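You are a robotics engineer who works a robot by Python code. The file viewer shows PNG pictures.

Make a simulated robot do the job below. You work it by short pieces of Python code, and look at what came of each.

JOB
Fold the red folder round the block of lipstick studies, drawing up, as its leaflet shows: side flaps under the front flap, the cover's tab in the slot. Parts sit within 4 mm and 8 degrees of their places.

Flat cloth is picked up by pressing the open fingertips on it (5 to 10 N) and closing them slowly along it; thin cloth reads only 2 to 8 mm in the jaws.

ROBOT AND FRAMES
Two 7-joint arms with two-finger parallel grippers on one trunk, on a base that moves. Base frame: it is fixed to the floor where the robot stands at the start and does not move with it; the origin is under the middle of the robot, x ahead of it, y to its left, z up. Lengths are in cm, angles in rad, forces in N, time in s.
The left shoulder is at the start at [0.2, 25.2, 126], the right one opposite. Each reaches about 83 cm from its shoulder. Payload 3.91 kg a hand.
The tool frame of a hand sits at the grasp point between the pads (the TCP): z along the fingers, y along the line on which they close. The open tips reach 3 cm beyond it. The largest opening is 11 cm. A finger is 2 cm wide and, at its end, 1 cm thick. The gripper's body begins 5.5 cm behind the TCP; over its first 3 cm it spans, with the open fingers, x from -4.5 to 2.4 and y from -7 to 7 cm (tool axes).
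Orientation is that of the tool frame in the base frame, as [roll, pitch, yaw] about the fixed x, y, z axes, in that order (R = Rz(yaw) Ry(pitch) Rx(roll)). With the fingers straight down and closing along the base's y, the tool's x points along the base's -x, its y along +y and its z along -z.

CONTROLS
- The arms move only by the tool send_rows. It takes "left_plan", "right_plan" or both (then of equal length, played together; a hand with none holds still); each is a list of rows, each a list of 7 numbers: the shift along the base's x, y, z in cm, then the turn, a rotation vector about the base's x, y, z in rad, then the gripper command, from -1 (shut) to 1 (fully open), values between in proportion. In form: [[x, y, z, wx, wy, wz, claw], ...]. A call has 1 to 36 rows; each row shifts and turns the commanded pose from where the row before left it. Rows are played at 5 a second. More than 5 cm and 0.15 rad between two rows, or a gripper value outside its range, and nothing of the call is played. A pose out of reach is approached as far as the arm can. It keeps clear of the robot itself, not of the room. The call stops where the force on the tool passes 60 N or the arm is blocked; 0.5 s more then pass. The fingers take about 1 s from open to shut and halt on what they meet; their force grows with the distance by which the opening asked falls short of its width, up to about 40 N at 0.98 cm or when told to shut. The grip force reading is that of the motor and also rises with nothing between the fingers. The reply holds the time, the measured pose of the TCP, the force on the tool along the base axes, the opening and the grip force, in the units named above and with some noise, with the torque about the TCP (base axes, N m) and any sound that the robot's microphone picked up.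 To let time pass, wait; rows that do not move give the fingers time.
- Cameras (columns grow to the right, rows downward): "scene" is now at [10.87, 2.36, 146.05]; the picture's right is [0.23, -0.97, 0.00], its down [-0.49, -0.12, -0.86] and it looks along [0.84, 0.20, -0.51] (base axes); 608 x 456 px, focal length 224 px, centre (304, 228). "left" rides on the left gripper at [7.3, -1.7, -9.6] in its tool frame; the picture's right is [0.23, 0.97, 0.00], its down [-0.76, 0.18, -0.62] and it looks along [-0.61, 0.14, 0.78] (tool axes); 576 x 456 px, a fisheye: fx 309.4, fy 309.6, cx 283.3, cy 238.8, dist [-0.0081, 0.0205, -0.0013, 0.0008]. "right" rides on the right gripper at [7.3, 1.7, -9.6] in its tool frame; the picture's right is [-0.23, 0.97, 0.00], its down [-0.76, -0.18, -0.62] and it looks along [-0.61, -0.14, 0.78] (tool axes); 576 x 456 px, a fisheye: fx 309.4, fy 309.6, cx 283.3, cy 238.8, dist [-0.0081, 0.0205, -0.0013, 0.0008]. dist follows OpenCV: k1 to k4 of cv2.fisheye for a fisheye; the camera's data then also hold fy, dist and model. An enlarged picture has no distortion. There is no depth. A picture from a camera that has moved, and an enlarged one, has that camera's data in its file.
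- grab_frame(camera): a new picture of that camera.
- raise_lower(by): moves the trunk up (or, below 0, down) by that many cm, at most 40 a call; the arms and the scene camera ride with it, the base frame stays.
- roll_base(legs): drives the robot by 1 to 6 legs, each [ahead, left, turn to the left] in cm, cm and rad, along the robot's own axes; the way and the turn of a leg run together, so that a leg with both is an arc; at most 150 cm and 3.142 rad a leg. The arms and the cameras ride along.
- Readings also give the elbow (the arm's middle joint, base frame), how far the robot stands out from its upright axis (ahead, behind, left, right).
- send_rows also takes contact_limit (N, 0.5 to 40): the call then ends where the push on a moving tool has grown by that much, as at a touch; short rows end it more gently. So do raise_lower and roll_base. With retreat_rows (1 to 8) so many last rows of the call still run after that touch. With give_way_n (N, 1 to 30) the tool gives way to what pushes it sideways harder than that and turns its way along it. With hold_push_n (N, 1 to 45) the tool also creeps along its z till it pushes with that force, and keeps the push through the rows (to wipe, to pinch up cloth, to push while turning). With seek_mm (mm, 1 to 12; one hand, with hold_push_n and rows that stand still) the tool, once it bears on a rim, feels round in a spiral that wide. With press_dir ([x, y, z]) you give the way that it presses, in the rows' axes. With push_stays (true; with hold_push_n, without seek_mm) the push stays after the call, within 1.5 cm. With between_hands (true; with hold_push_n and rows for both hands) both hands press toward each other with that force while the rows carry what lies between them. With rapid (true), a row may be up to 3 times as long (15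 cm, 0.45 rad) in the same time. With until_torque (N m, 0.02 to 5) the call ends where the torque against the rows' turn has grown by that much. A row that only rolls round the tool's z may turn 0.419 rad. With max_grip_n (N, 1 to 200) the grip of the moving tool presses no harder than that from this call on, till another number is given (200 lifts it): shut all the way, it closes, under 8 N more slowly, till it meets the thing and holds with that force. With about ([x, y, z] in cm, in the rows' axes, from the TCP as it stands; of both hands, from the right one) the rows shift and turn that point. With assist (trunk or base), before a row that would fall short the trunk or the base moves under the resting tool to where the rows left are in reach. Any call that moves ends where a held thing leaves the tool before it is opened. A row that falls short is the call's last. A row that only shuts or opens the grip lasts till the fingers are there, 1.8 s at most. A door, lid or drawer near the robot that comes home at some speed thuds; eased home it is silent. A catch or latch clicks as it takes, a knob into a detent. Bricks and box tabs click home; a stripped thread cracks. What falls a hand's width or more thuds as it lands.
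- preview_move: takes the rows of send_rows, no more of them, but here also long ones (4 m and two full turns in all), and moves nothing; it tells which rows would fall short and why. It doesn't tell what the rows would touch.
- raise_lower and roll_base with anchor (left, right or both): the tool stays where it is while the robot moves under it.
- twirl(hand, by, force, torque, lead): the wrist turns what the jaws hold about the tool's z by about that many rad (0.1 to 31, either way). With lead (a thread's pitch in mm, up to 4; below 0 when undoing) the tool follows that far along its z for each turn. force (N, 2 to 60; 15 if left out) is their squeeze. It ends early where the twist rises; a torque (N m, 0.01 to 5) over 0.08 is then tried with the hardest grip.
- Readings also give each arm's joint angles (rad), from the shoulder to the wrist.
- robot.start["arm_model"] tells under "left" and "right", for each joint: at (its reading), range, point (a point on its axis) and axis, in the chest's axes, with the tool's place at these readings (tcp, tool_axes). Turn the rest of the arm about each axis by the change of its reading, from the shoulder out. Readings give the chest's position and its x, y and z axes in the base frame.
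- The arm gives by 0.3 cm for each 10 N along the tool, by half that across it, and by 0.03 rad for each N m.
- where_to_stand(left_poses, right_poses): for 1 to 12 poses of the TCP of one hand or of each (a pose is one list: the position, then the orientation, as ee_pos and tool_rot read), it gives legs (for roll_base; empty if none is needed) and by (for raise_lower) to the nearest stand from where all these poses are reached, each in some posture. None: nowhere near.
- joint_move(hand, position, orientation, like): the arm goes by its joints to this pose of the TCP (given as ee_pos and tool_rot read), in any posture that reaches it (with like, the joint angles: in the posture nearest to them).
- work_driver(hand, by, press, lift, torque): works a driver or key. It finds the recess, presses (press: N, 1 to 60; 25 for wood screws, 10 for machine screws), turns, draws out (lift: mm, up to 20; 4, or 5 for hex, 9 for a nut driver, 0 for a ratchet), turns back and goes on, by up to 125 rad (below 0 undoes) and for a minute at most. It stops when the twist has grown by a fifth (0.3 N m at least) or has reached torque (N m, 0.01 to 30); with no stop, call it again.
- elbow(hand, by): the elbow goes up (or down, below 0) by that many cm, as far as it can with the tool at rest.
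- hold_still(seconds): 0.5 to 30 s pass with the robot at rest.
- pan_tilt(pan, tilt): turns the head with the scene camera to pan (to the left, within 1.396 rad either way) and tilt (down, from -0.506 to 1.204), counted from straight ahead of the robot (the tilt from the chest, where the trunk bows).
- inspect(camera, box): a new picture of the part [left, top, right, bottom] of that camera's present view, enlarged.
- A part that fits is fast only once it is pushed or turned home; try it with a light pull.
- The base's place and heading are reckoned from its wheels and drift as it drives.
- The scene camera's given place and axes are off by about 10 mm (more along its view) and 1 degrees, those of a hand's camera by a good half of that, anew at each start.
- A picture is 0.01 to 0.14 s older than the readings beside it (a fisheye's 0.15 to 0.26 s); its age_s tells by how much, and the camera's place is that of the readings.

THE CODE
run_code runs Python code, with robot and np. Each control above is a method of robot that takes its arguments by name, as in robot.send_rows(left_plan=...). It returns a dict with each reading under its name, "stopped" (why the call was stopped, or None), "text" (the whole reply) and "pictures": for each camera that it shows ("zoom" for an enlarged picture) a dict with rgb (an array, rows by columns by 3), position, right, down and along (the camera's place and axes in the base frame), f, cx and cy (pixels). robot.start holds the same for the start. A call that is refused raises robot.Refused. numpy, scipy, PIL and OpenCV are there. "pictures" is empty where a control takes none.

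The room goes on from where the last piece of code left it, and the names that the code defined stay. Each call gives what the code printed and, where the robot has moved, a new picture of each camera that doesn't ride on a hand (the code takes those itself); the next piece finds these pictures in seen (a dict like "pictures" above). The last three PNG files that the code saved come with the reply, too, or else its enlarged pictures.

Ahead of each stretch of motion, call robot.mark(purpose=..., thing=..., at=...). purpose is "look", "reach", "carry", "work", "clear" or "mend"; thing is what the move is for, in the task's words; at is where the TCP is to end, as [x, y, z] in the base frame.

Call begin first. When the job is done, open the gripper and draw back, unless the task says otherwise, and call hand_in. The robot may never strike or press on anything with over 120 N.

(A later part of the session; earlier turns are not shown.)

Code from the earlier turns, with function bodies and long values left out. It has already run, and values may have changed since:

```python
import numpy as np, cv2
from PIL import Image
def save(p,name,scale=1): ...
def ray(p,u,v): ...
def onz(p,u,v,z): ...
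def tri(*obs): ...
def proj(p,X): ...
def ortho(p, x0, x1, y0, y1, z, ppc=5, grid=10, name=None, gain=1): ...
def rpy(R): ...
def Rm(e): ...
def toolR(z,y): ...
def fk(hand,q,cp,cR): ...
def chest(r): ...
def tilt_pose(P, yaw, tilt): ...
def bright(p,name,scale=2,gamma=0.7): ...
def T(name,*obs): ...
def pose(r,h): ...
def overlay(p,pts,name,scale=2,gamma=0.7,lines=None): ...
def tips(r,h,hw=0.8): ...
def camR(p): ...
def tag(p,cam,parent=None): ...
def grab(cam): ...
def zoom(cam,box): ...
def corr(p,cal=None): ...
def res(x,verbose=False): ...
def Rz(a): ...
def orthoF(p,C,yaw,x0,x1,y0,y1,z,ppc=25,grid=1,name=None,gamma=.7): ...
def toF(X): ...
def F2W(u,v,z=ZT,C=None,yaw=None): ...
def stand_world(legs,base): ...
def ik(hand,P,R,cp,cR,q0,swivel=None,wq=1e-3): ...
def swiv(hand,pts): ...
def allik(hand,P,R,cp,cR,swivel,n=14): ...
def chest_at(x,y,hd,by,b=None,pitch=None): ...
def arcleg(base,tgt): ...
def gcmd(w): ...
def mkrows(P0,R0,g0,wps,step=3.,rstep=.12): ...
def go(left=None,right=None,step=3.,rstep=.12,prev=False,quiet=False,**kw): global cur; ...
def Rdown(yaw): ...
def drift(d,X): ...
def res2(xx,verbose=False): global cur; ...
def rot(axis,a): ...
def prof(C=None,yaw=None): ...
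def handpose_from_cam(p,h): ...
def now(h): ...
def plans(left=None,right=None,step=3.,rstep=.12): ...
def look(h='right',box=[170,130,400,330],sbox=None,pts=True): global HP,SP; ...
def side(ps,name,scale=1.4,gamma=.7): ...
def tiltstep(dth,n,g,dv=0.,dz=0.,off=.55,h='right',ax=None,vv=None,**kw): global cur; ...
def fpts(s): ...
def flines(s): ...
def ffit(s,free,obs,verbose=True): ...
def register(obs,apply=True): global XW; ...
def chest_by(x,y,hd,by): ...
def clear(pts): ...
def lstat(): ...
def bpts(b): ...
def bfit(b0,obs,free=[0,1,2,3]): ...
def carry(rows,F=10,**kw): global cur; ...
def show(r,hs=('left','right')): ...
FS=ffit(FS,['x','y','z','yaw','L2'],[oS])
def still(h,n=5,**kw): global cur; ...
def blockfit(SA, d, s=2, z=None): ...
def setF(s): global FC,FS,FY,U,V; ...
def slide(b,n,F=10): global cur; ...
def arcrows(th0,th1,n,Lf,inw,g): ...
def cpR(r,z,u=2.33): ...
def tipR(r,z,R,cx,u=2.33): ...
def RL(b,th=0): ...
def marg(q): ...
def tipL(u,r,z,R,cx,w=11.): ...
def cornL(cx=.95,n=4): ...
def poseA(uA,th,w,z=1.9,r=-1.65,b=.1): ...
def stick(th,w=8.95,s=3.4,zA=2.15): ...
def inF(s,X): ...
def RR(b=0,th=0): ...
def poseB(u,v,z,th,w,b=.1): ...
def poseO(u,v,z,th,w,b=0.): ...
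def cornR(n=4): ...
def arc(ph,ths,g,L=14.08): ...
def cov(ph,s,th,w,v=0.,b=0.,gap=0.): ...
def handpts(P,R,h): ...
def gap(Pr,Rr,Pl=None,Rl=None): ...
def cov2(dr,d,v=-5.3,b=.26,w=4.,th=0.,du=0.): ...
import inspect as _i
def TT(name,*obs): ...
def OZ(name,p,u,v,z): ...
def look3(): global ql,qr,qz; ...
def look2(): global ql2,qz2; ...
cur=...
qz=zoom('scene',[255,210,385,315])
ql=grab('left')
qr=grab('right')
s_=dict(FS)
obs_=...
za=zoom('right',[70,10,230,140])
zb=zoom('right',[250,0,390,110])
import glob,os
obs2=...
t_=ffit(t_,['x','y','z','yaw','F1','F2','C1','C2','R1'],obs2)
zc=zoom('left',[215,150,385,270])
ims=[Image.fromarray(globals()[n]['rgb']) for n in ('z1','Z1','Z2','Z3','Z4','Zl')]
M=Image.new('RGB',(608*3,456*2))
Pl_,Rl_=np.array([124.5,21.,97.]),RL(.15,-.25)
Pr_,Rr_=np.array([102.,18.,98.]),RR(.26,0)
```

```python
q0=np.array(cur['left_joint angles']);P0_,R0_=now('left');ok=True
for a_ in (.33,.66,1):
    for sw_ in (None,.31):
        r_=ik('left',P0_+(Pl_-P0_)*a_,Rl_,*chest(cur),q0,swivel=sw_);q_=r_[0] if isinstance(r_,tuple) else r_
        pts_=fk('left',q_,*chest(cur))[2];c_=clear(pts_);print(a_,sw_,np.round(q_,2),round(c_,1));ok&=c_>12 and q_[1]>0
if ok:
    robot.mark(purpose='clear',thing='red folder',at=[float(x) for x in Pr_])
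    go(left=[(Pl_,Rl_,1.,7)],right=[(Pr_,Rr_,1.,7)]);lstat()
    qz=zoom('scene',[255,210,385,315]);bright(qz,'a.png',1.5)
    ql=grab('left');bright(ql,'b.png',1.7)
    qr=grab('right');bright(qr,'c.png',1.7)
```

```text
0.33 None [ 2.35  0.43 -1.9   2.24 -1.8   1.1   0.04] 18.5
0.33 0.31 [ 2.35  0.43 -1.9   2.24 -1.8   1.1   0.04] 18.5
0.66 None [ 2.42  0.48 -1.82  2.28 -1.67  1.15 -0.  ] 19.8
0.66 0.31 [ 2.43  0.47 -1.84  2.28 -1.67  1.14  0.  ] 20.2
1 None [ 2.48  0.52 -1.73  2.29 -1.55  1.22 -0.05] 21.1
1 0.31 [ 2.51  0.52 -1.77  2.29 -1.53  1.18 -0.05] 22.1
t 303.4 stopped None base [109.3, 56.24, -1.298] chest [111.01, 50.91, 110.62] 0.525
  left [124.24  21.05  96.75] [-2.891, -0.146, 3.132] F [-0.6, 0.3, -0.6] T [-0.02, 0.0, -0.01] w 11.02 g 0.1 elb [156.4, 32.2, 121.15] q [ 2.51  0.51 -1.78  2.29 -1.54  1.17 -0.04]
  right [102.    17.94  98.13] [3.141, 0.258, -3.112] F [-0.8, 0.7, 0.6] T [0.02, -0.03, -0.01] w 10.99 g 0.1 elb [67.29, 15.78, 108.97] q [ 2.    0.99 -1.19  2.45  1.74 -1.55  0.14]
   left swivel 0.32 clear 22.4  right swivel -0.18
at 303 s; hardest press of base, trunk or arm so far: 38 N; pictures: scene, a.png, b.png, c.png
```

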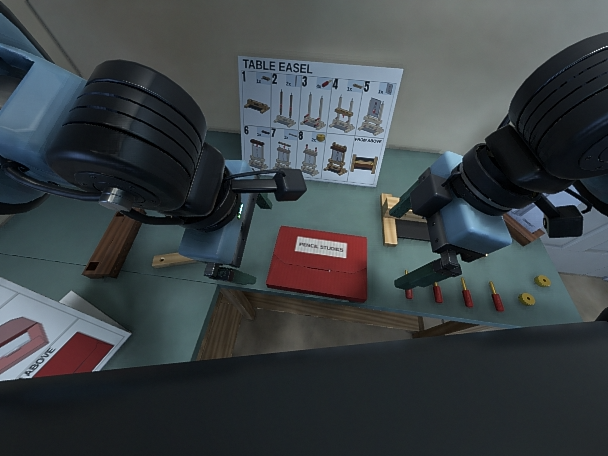

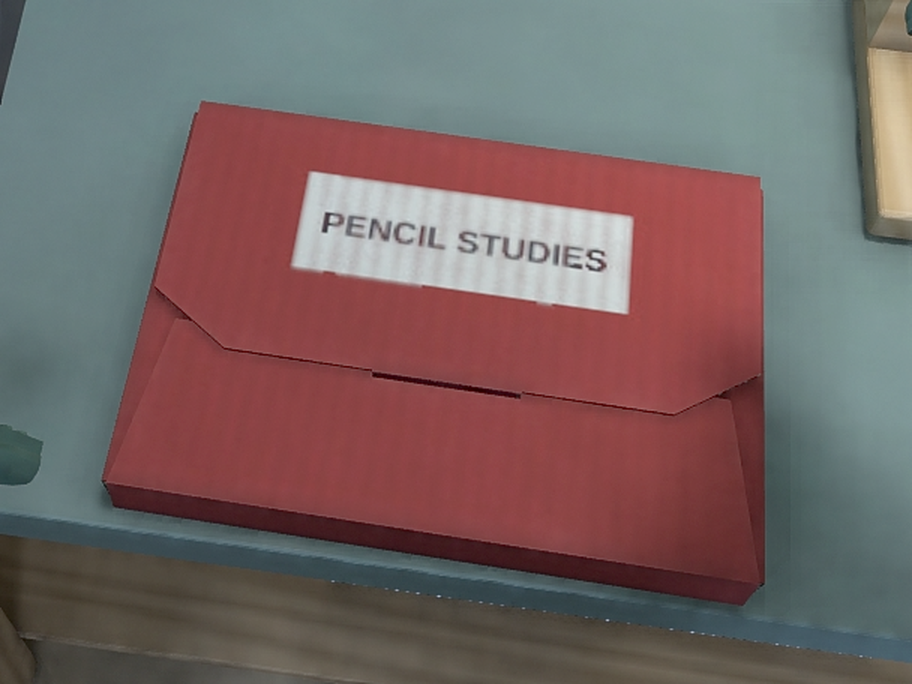

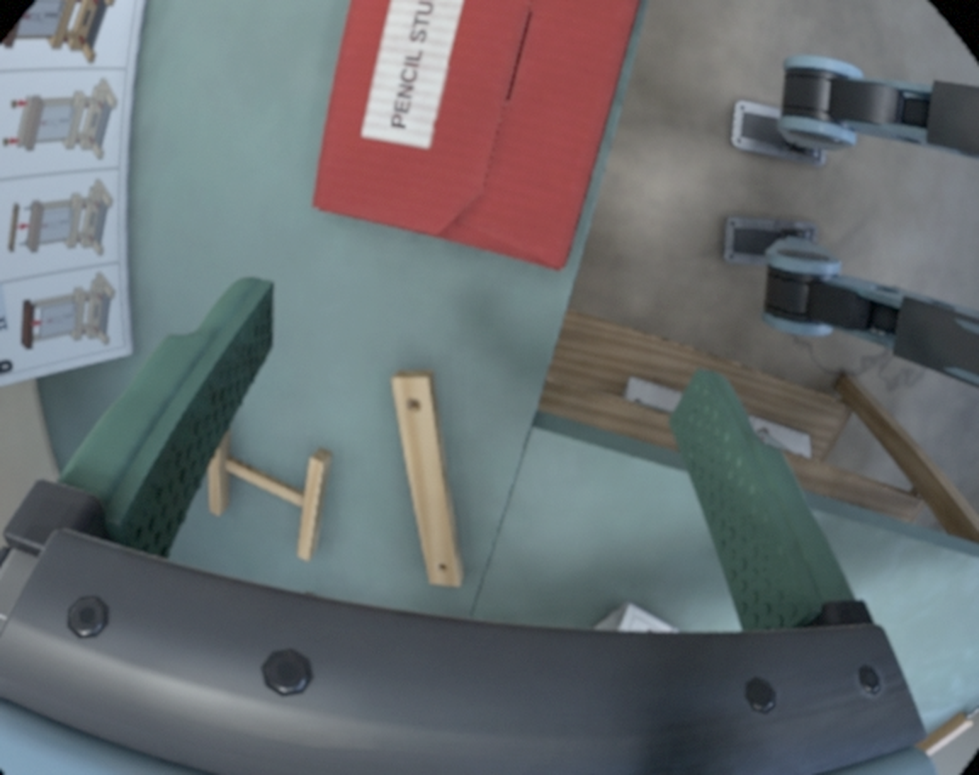

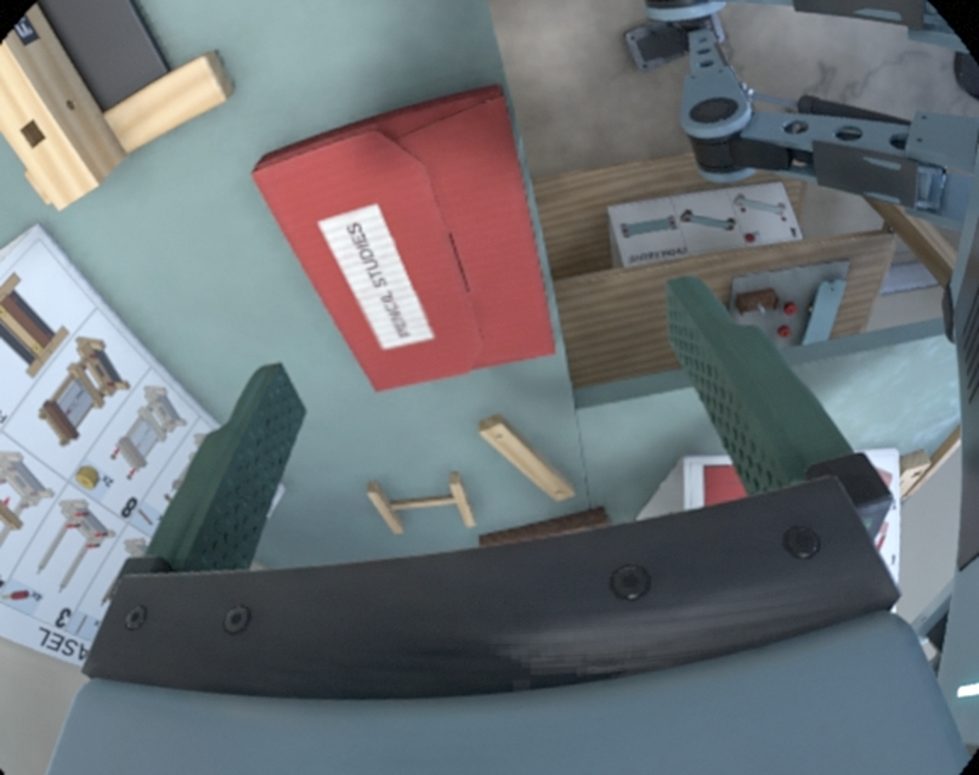

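```python
ze=zoom('scene',[262,222,302,296]);bright(ze,'a.png',1.5,.55)
zf=zoom('scene',[345,232,385,306]);bright(zf,'b.png',1.5,.55)
zg=zoom('left',[175,90,345,180]);bright(zg,'c.png',1.5,.55)
print(np.round(toF(corr(zg)['position']),2),np.round(toF(corr(ze)['position']),2))
```

```text
[-8.34  4.95 32.02] [-23.53   1.1   50.61]
at 303 s; hardest press of base, trunk or arm so far: 38 N; pictures: a.png, b.png, c.png
```

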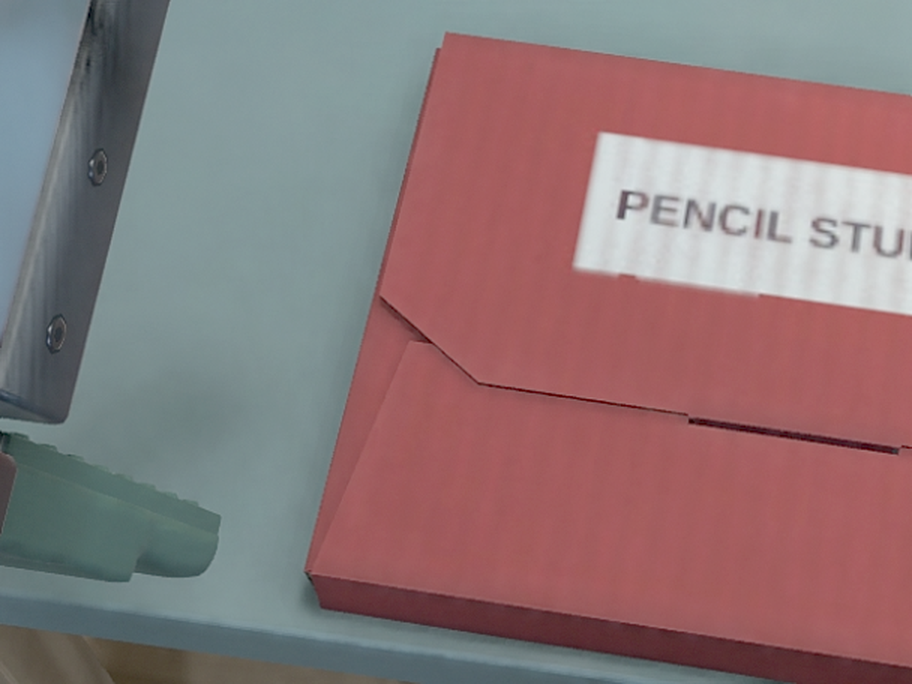

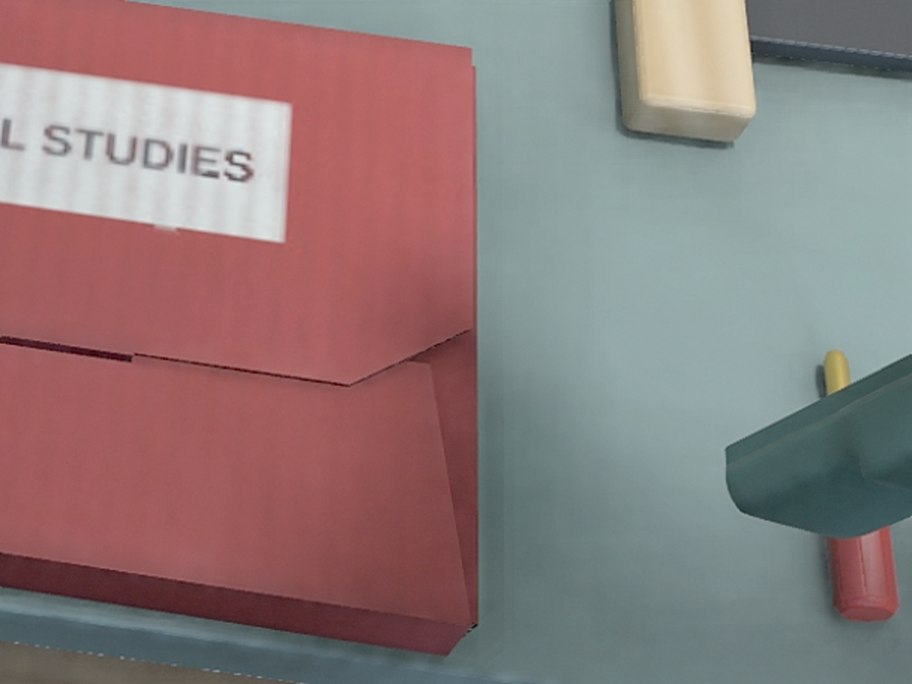

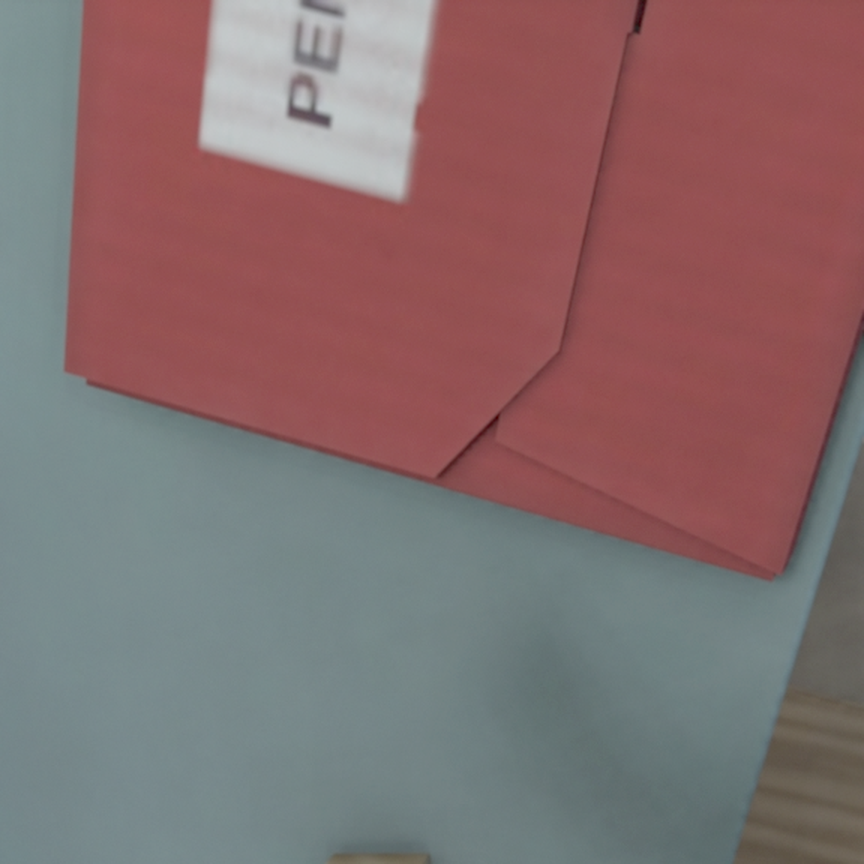

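Request:
hand_in()

```text
Handed in.
```

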